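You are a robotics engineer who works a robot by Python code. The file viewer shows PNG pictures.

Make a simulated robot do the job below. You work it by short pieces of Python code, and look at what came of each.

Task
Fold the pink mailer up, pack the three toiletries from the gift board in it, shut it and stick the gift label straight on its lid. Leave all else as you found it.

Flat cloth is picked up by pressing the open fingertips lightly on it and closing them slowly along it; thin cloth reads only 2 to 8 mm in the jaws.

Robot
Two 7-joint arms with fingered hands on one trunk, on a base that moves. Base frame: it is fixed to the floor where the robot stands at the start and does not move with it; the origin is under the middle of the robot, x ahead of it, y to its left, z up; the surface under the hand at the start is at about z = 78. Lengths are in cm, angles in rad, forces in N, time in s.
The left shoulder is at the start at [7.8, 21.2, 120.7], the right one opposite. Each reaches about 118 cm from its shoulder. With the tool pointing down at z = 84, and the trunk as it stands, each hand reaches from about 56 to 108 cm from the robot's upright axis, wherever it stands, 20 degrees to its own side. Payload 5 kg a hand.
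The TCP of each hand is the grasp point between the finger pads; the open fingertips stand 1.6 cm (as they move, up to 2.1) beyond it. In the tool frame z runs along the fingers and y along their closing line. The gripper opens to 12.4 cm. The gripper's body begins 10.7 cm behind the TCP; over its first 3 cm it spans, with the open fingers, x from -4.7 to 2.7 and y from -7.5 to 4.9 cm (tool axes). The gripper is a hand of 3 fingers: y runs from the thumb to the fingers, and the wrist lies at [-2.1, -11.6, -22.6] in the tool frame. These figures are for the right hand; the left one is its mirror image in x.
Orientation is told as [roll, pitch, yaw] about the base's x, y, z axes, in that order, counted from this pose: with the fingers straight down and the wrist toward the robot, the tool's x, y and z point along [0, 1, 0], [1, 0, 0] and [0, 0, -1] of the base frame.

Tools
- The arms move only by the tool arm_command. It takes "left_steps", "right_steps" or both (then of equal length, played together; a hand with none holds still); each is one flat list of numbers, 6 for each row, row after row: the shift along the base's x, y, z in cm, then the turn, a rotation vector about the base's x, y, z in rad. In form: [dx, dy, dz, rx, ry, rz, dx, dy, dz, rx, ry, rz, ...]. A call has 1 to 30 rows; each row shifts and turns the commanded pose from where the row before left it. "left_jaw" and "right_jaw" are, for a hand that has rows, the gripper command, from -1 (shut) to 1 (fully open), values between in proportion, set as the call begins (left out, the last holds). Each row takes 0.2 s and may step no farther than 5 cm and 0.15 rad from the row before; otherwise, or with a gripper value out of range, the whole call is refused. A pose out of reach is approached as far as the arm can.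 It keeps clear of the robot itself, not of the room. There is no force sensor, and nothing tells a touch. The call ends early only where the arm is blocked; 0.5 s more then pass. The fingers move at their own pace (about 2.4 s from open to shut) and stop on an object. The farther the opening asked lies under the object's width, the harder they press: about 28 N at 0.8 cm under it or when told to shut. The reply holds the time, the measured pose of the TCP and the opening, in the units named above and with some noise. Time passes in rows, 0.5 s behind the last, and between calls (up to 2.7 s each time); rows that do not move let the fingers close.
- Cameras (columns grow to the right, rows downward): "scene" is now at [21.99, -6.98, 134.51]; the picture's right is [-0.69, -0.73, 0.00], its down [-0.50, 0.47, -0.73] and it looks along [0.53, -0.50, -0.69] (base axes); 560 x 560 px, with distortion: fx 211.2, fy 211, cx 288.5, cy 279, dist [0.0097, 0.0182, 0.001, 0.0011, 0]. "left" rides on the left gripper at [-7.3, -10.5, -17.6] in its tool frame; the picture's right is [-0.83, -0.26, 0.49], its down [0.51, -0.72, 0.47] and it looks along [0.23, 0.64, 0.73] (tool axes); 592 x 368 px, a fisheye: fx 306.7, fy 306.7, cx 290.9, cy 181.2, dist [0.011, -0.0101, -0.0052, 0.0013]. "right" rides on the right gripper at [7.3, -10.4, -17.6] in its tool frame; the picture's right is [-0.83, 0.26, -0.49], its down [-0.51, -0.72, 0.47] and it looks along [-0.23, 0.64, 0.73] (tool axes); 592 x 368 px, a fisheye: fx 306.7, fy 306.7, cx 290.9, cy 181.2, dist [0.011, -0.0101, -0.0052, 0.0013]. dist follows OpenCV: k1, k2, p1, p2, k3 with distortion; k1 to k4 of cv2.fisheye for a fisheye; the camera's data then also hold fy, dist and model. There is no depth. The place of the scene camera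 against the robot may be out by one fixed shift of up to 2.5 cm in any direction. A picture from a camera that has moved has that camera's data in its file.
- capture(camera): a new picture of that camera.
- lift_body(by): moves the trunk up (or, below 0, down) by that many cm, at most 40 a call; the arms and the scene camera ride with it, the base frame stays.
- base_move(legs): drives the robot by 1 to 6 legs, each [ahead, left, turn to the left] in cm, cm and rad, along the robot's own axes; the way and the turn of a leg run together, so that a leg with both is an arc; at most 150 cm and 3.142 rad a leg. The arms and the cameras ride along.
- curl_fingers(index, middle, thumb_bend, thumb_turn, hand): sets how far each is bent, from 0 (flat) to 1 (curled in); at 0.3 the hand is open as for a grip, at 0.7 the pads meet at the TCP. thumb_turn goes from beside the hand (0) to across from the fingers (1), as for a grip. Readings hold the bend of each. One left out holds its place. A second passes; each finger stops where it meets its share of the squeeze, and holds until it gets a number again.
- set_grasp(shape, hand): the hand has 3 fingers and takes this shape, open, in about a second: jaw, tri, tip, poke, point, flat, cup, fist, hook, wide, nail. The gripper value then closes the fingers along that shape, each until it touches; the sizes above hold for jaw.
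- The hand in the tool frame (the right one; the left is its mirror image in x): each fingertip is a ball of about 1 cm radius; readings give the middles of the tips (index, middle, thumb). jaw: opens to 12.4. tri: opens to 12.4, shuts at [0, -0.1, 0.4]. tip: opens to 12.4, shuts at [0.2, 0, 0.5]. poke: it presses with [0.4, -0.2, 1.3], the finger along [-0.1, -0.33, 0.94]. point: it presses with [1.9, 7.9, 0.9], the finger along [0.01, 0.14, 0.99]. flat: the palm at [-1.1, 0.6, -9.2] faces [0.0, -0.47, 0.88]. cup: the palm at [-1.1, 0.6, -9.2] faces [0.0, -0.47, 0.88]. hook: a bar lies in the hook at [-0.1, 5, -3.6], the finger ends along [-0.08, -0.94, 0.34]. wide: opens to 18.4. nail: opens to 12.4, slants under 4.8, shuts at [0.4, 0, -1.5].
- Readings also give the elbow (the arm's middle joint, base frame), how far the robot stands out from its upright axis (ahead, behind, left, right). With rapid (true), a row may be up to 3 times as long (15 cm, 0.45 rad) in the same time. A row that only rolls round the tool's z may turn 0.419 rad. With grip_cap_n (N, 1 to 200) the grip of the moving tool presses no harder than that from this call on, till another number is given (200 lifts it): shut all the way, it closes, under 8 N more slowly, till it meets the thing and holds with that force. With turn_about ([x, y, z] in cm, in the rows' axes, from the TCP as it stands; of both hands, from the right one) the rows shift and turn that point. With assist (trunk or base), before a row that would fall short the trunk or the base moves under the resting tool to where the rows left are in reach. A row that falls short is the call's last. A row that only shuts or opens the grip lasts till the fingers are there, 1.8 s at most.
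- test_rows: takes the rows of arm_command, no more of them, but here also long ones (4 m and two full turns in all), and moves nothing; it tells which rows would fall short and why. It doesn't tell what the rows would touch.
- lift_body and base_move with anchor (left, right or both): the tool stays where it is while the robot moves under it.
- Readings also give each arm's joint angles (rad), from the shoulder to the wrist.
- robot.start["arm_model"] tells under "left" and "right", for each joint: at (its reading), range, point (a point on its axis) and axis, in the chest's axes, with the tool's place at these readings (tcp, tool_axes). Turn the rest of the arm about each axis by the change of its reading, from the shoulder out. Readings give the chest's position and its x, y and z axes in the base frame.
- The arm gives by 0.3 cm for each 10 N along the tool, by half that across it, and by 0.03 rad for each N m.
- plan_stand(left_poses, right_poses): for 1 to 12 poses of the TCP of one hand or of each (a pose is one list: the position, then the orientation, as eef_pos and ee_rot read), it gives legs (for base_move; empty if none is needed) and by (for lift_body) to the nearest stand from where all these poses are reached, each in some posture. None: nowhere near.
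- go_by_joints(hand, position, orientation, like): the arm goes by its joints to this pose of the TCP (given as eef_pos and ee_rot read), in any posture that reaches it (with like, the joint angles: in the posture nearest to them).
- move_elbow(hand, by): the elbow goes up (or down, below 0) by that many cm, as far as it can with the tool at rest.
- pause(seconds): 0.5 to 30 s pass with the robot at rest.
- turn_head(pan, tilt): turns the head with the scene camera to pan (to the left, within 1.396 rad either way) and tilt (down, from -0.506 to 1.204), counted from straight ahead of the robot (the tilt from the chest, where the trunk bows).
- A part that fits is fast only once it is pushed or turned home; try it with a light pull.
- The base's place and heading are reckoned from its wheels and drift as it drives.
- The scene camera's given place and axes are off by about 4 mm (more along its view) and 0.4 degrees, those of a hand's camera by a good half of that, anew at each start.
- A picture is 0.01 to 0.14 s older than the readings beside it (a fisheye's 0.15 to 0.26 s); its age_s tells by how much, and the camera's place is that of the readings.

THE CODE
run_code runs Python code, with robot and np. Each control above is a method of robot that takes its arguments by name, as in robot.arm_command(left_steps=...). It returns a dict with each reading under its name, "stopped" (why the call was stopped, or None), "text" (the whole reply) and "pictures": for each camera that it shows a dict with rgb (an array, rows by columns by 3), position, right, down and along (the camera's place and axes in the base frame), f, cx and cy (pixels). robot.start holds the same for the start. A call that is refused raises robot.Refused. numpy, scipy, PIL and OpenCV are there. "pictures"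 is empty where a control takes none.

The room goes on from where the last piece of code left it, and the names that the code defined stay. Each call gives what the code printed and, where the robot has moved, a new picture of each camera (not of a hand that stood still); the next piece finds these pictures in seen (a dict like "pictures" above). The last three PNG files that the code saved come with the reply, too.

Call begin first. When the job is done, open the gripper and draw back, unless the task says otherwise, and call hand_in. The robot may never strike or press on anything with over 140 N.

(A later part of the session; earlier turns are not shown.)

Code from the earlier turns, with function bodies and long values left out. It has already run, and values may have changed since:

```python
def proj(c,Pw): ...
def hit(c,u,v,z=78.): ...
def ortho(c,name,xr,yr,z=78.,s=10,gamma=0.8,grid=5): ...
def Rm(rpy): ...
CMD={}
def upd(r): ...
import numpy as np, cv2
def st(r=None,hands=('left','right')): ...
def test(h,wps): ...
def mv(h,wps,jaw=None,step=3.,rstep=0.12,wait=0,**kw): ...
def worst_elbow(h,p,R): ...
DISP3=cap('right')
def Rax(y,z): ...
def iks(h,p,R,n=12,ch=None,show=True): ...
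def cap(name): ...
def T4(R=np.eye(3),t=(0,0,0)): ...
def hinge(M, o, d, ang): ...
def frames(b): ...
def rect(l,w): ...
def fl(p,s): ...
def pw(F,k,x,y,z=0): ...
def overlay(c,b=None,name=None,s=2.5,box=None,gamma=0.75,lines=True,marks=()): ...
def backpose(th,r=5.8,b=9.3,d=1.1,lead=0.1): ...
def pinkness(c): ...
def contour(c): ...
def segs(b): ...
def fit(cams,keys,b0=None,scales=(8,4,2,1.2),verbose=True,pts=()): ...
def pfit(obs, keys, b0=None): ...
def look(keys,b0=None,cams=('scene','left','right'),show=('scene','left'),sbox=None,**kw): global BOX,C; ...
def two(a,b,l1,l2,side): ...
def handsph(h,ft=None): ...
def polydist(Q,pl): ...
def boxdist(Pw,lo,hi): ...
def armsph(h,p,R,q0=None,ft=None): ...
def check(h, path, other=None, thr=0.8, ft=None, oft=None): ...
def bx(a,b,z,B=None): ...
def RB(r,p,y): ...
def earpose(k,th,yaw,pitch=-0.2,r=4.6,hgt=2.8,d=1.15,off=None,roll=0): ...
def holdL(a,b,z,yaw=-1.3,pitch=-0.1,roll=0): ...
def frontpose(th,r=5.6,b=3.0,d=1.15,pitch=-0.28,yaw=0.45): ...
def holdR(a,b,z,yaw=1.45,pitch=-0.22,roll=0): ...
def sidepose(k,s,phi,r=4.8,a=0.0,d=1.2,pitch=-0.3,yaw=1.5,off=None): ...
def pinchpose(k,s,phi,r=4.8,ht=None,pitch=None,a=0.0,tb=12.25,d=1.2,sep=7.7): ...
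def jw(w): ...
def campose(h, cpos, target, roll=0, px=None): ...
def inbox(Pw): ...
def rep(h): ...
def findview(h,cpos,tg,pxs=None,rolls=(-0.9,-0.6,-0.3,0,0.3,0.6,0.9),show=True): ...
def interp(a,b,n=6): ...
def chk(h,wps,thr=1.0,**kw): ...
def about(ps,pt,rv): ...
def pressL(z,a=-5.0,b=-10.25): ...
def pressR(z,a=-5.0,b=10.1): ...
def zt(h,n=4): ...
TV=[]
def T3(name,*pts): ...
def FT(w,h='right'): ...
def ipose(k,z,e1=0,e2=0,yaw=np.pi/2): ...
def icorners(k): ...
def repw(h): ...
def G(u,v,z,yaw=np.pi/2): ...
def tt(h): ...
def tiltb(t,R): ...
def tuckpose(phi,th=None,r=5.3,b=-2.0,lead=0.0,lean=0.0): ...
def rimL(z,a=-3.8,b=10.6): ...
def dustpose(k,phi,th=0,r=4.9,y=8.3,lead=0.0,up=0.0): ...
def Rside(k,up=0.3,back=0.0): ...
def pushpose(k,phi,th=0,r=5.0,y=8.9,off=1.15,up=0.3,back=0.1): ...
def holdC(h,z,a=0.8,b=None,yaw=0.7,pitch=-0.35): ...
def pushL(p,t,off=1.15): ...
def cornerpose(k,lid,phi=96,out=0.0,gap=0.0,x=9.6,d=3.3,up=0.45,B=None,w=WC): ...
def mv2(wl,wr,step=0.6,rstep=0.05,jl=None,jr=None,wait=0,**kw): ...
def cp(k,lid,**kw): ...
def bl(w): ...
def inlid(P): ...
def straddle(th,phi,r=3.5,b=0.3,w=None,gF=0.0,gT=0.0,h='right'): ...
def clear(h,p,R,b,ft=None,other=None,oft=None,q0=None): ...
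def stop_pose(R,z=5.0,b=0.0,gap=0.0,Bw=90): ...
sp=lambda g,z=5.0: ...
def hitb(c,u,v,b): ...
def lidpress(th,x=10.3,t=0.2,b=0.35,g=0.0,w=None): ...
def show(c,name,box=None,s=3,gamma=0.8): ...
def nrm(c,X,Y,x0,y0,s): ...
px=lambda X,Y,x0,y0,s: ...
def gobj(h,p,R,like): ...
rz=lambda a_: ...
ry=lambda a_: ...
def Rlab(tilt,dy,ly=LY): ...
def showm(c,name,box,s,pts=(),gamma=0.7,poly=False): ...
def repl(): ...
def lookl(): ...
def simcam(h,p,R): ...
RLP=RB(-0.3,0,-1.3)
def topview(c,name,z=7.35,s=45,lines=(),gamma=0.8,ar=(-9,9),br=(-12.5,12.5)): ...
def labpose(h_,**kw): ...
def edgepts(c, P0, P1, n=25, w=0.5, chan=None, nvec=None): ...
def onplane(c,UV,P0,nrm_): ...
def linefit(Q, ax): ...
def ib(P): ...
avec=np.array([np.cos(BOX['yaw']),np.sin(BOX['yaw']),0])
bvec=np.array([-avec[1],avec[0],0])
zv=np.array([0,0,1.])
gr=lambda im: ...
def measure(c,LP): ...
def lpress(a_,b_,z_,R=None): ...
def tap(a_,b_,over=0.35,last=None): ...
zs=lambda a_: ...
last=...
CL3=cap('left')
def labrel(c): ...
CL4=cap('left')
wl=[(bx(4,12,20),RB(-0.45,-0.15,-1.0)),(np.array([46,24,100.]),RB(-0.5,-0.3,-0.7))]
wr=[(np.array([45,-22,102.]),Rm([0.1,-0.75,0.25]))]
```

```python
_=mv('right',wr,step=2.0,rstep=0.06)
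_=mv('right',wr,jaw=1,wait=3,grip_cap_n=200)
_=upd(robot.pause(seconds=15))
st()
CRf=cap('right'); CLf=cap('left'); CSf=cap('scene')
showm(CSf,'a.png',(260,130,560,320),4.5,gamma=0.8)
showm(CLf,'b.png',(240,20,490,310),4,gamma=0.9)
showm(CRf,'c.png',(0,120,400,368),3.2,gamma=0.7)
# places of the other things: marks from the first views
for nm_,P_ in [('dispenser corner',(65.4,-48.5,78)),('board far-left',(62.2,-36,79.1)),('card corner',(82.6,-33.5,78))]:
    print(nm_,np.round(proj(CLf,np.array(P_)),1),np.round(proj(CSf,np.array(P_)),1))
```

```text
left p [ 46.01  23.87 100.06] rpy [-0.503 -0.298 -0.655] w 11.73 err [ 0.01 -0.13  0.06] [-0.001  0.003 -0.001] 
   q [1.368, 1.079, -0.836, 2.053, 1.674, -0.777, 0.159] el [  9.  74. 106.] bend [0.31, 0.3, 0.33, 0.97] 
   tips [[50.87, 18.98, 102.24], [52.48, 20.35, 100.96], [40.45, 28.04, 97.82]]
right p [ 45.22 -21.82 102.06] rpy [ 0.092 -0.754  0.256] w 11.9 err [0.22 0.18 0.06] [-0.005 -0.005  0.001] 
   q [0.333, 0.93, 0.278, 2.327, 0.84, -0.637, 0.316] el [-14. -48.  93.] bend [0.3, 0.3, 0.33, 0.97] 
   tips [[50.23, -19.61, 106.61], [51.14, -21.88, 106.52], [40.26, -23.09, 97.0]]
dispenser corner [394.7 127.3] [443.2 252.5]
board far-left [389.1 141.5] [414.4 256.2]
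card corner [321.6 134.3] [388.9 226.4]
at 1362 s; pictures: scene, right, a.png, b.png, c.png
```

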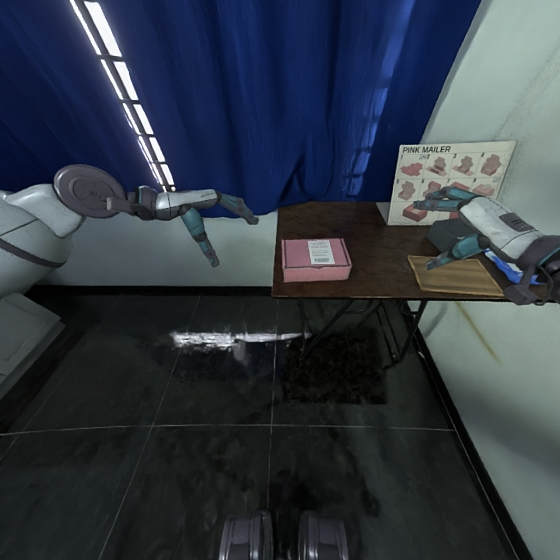

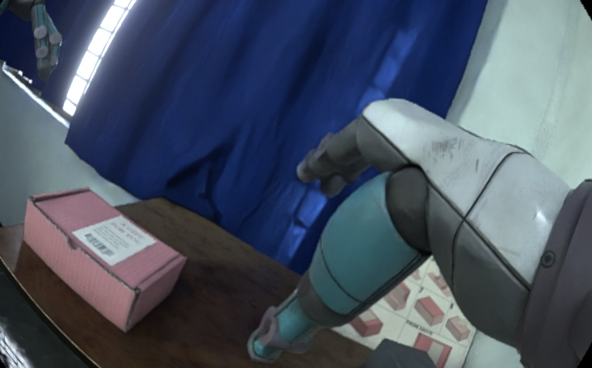

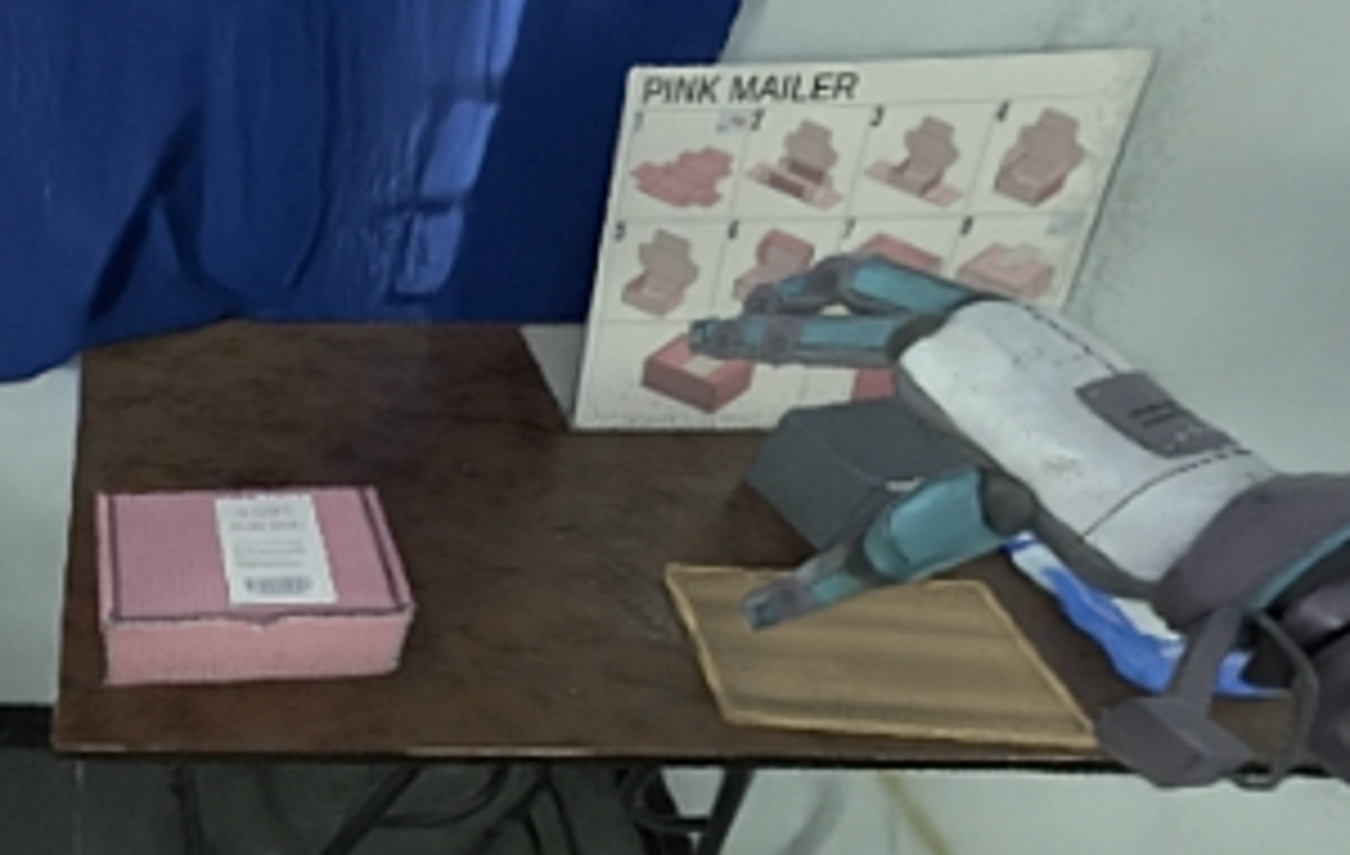

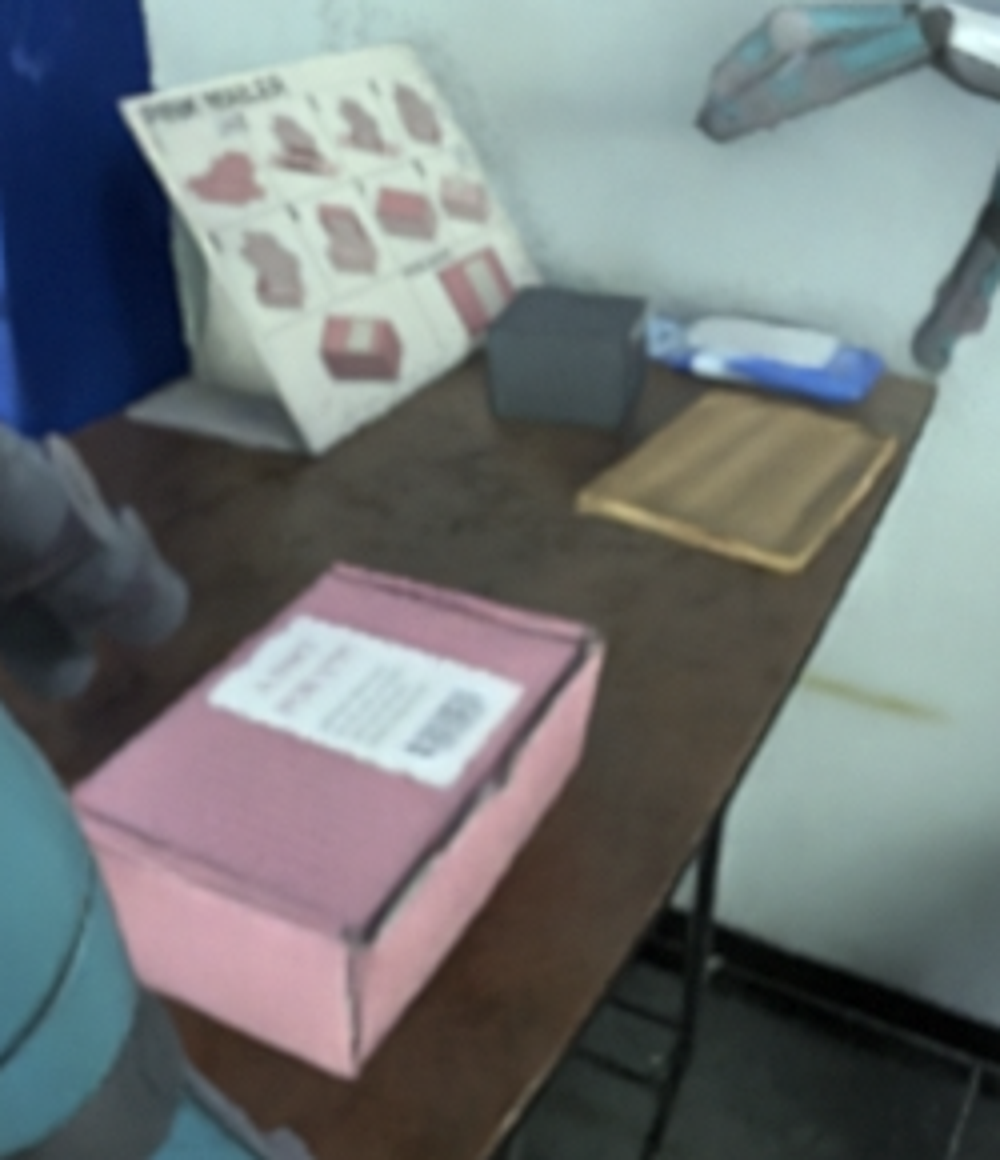

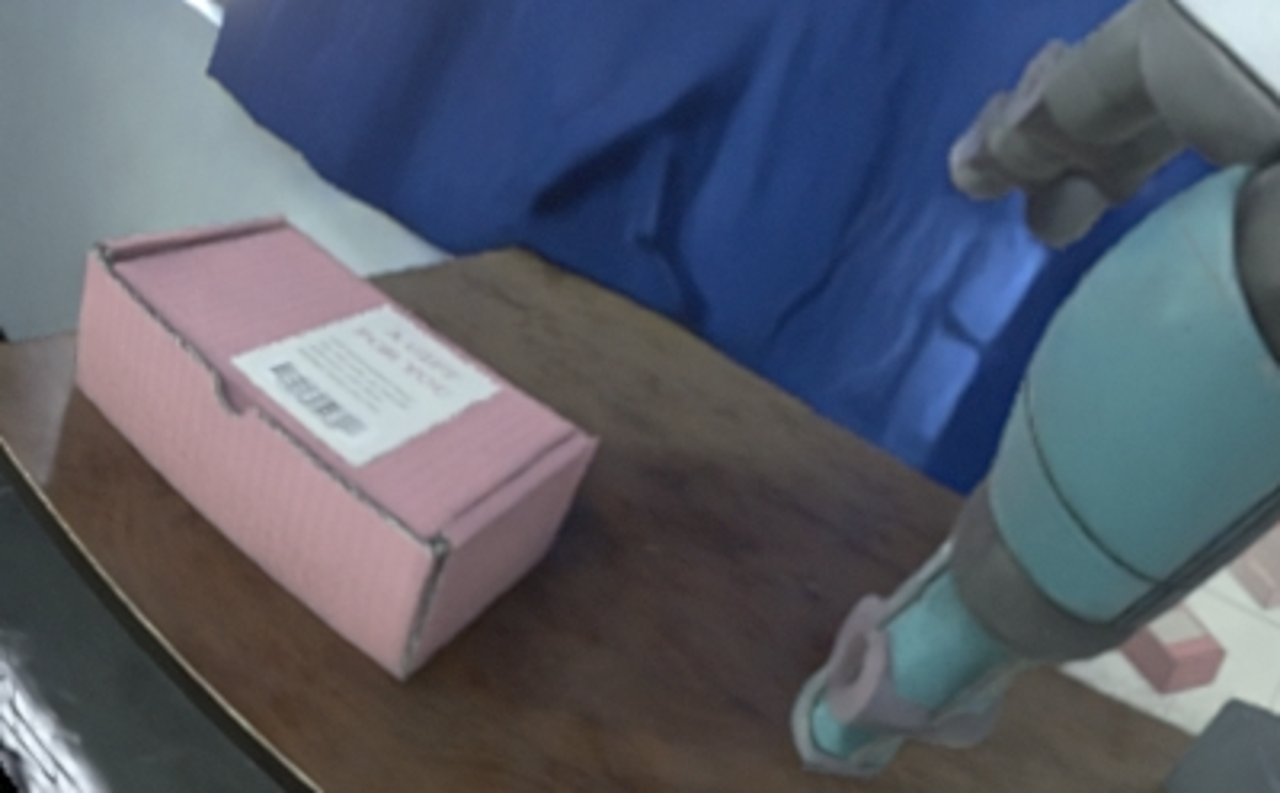

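```python
ortho(DISP3,'a.png',(40,70),(-66,-28),z=79.1,s=22)
ortho(TV[0],'b.png',(40,70),(-66,-28),z=79.1,s=22)
ortho(CL4,'c.png',(40,70),(-66,-28),z=79.1,s=22)
for nm_,a_,b_ in [('far-left',(578,497),(666,565)),('near-left',(795,568),(730,722)),('near-right',(895,440),(1100,745))]:
    print(nm_,np.round(hit(CLf,*px(*a_,240,20,4),79.1),1),np.round(hit(CSf,*px(*b_,260,130,4.5),79.1),1))
```

```text
far-left [ 62.8 -34.   79.1] [ 62.8 -33.8  79.1]
near-left [ 47.2 -31.7  79.1] [ 46.3 -32.1  79.1]
near-right [ 45.1 -55.7  79.1] [ 44.4 -55.7  79.1]
at 1362 s; pictures: a.png, b.png, c.png
```

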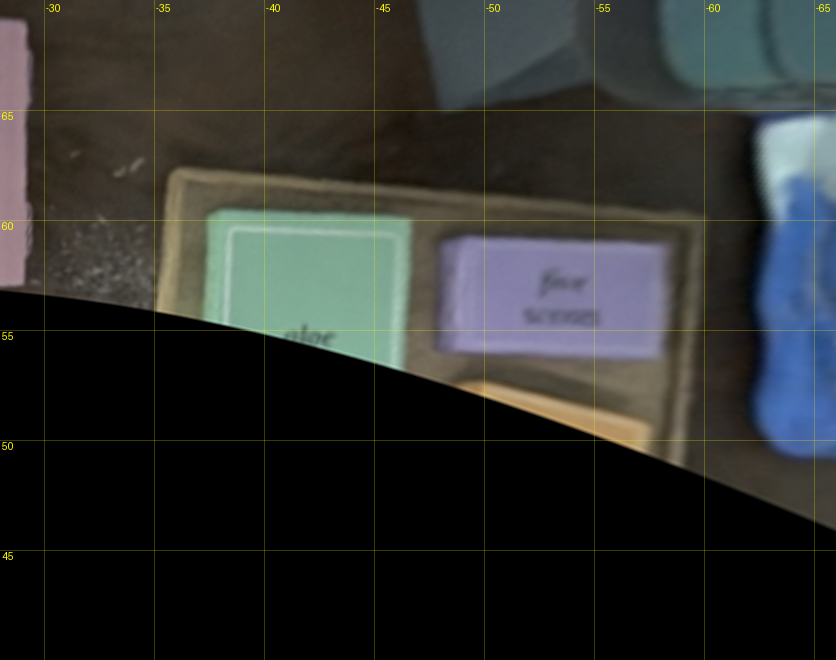

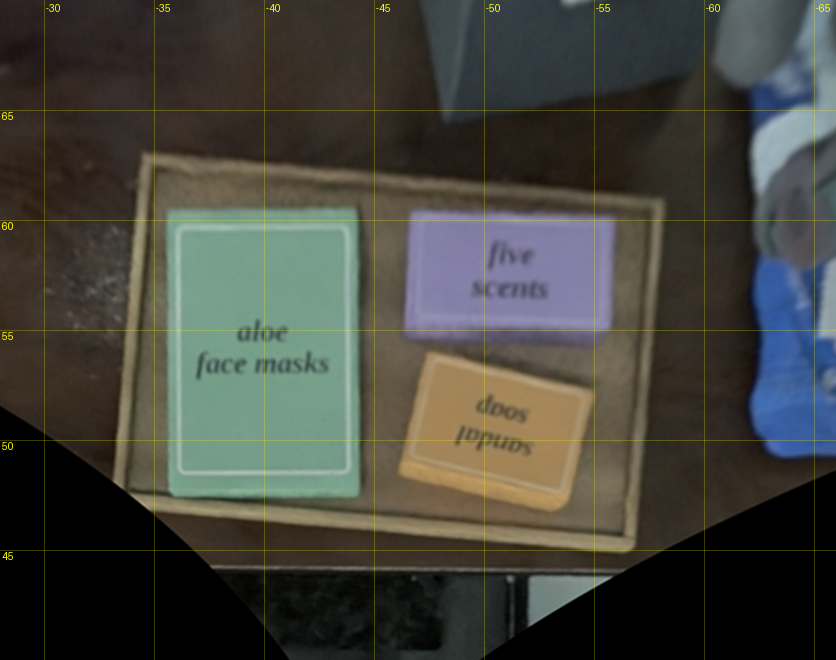

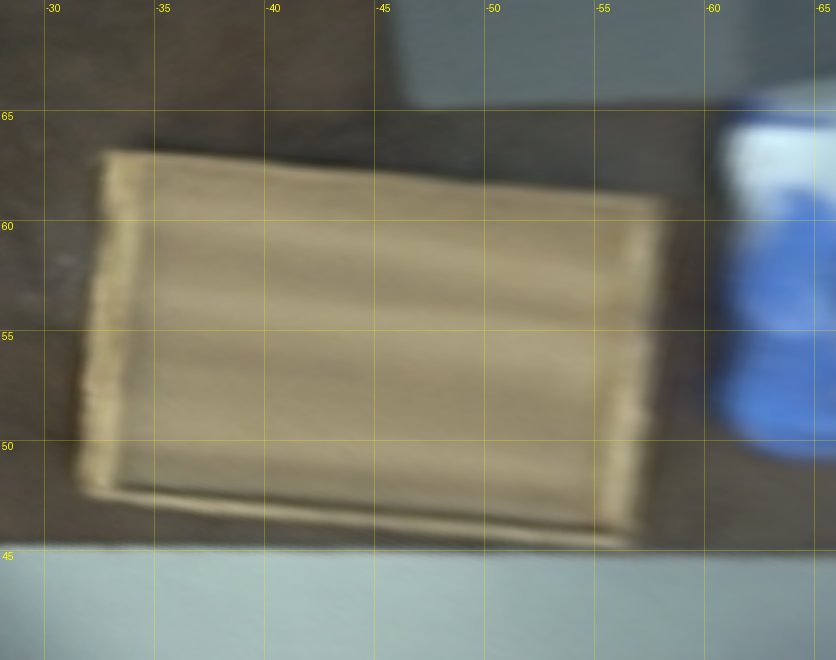

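Request:
hand_in()

```text
Handed in.
```

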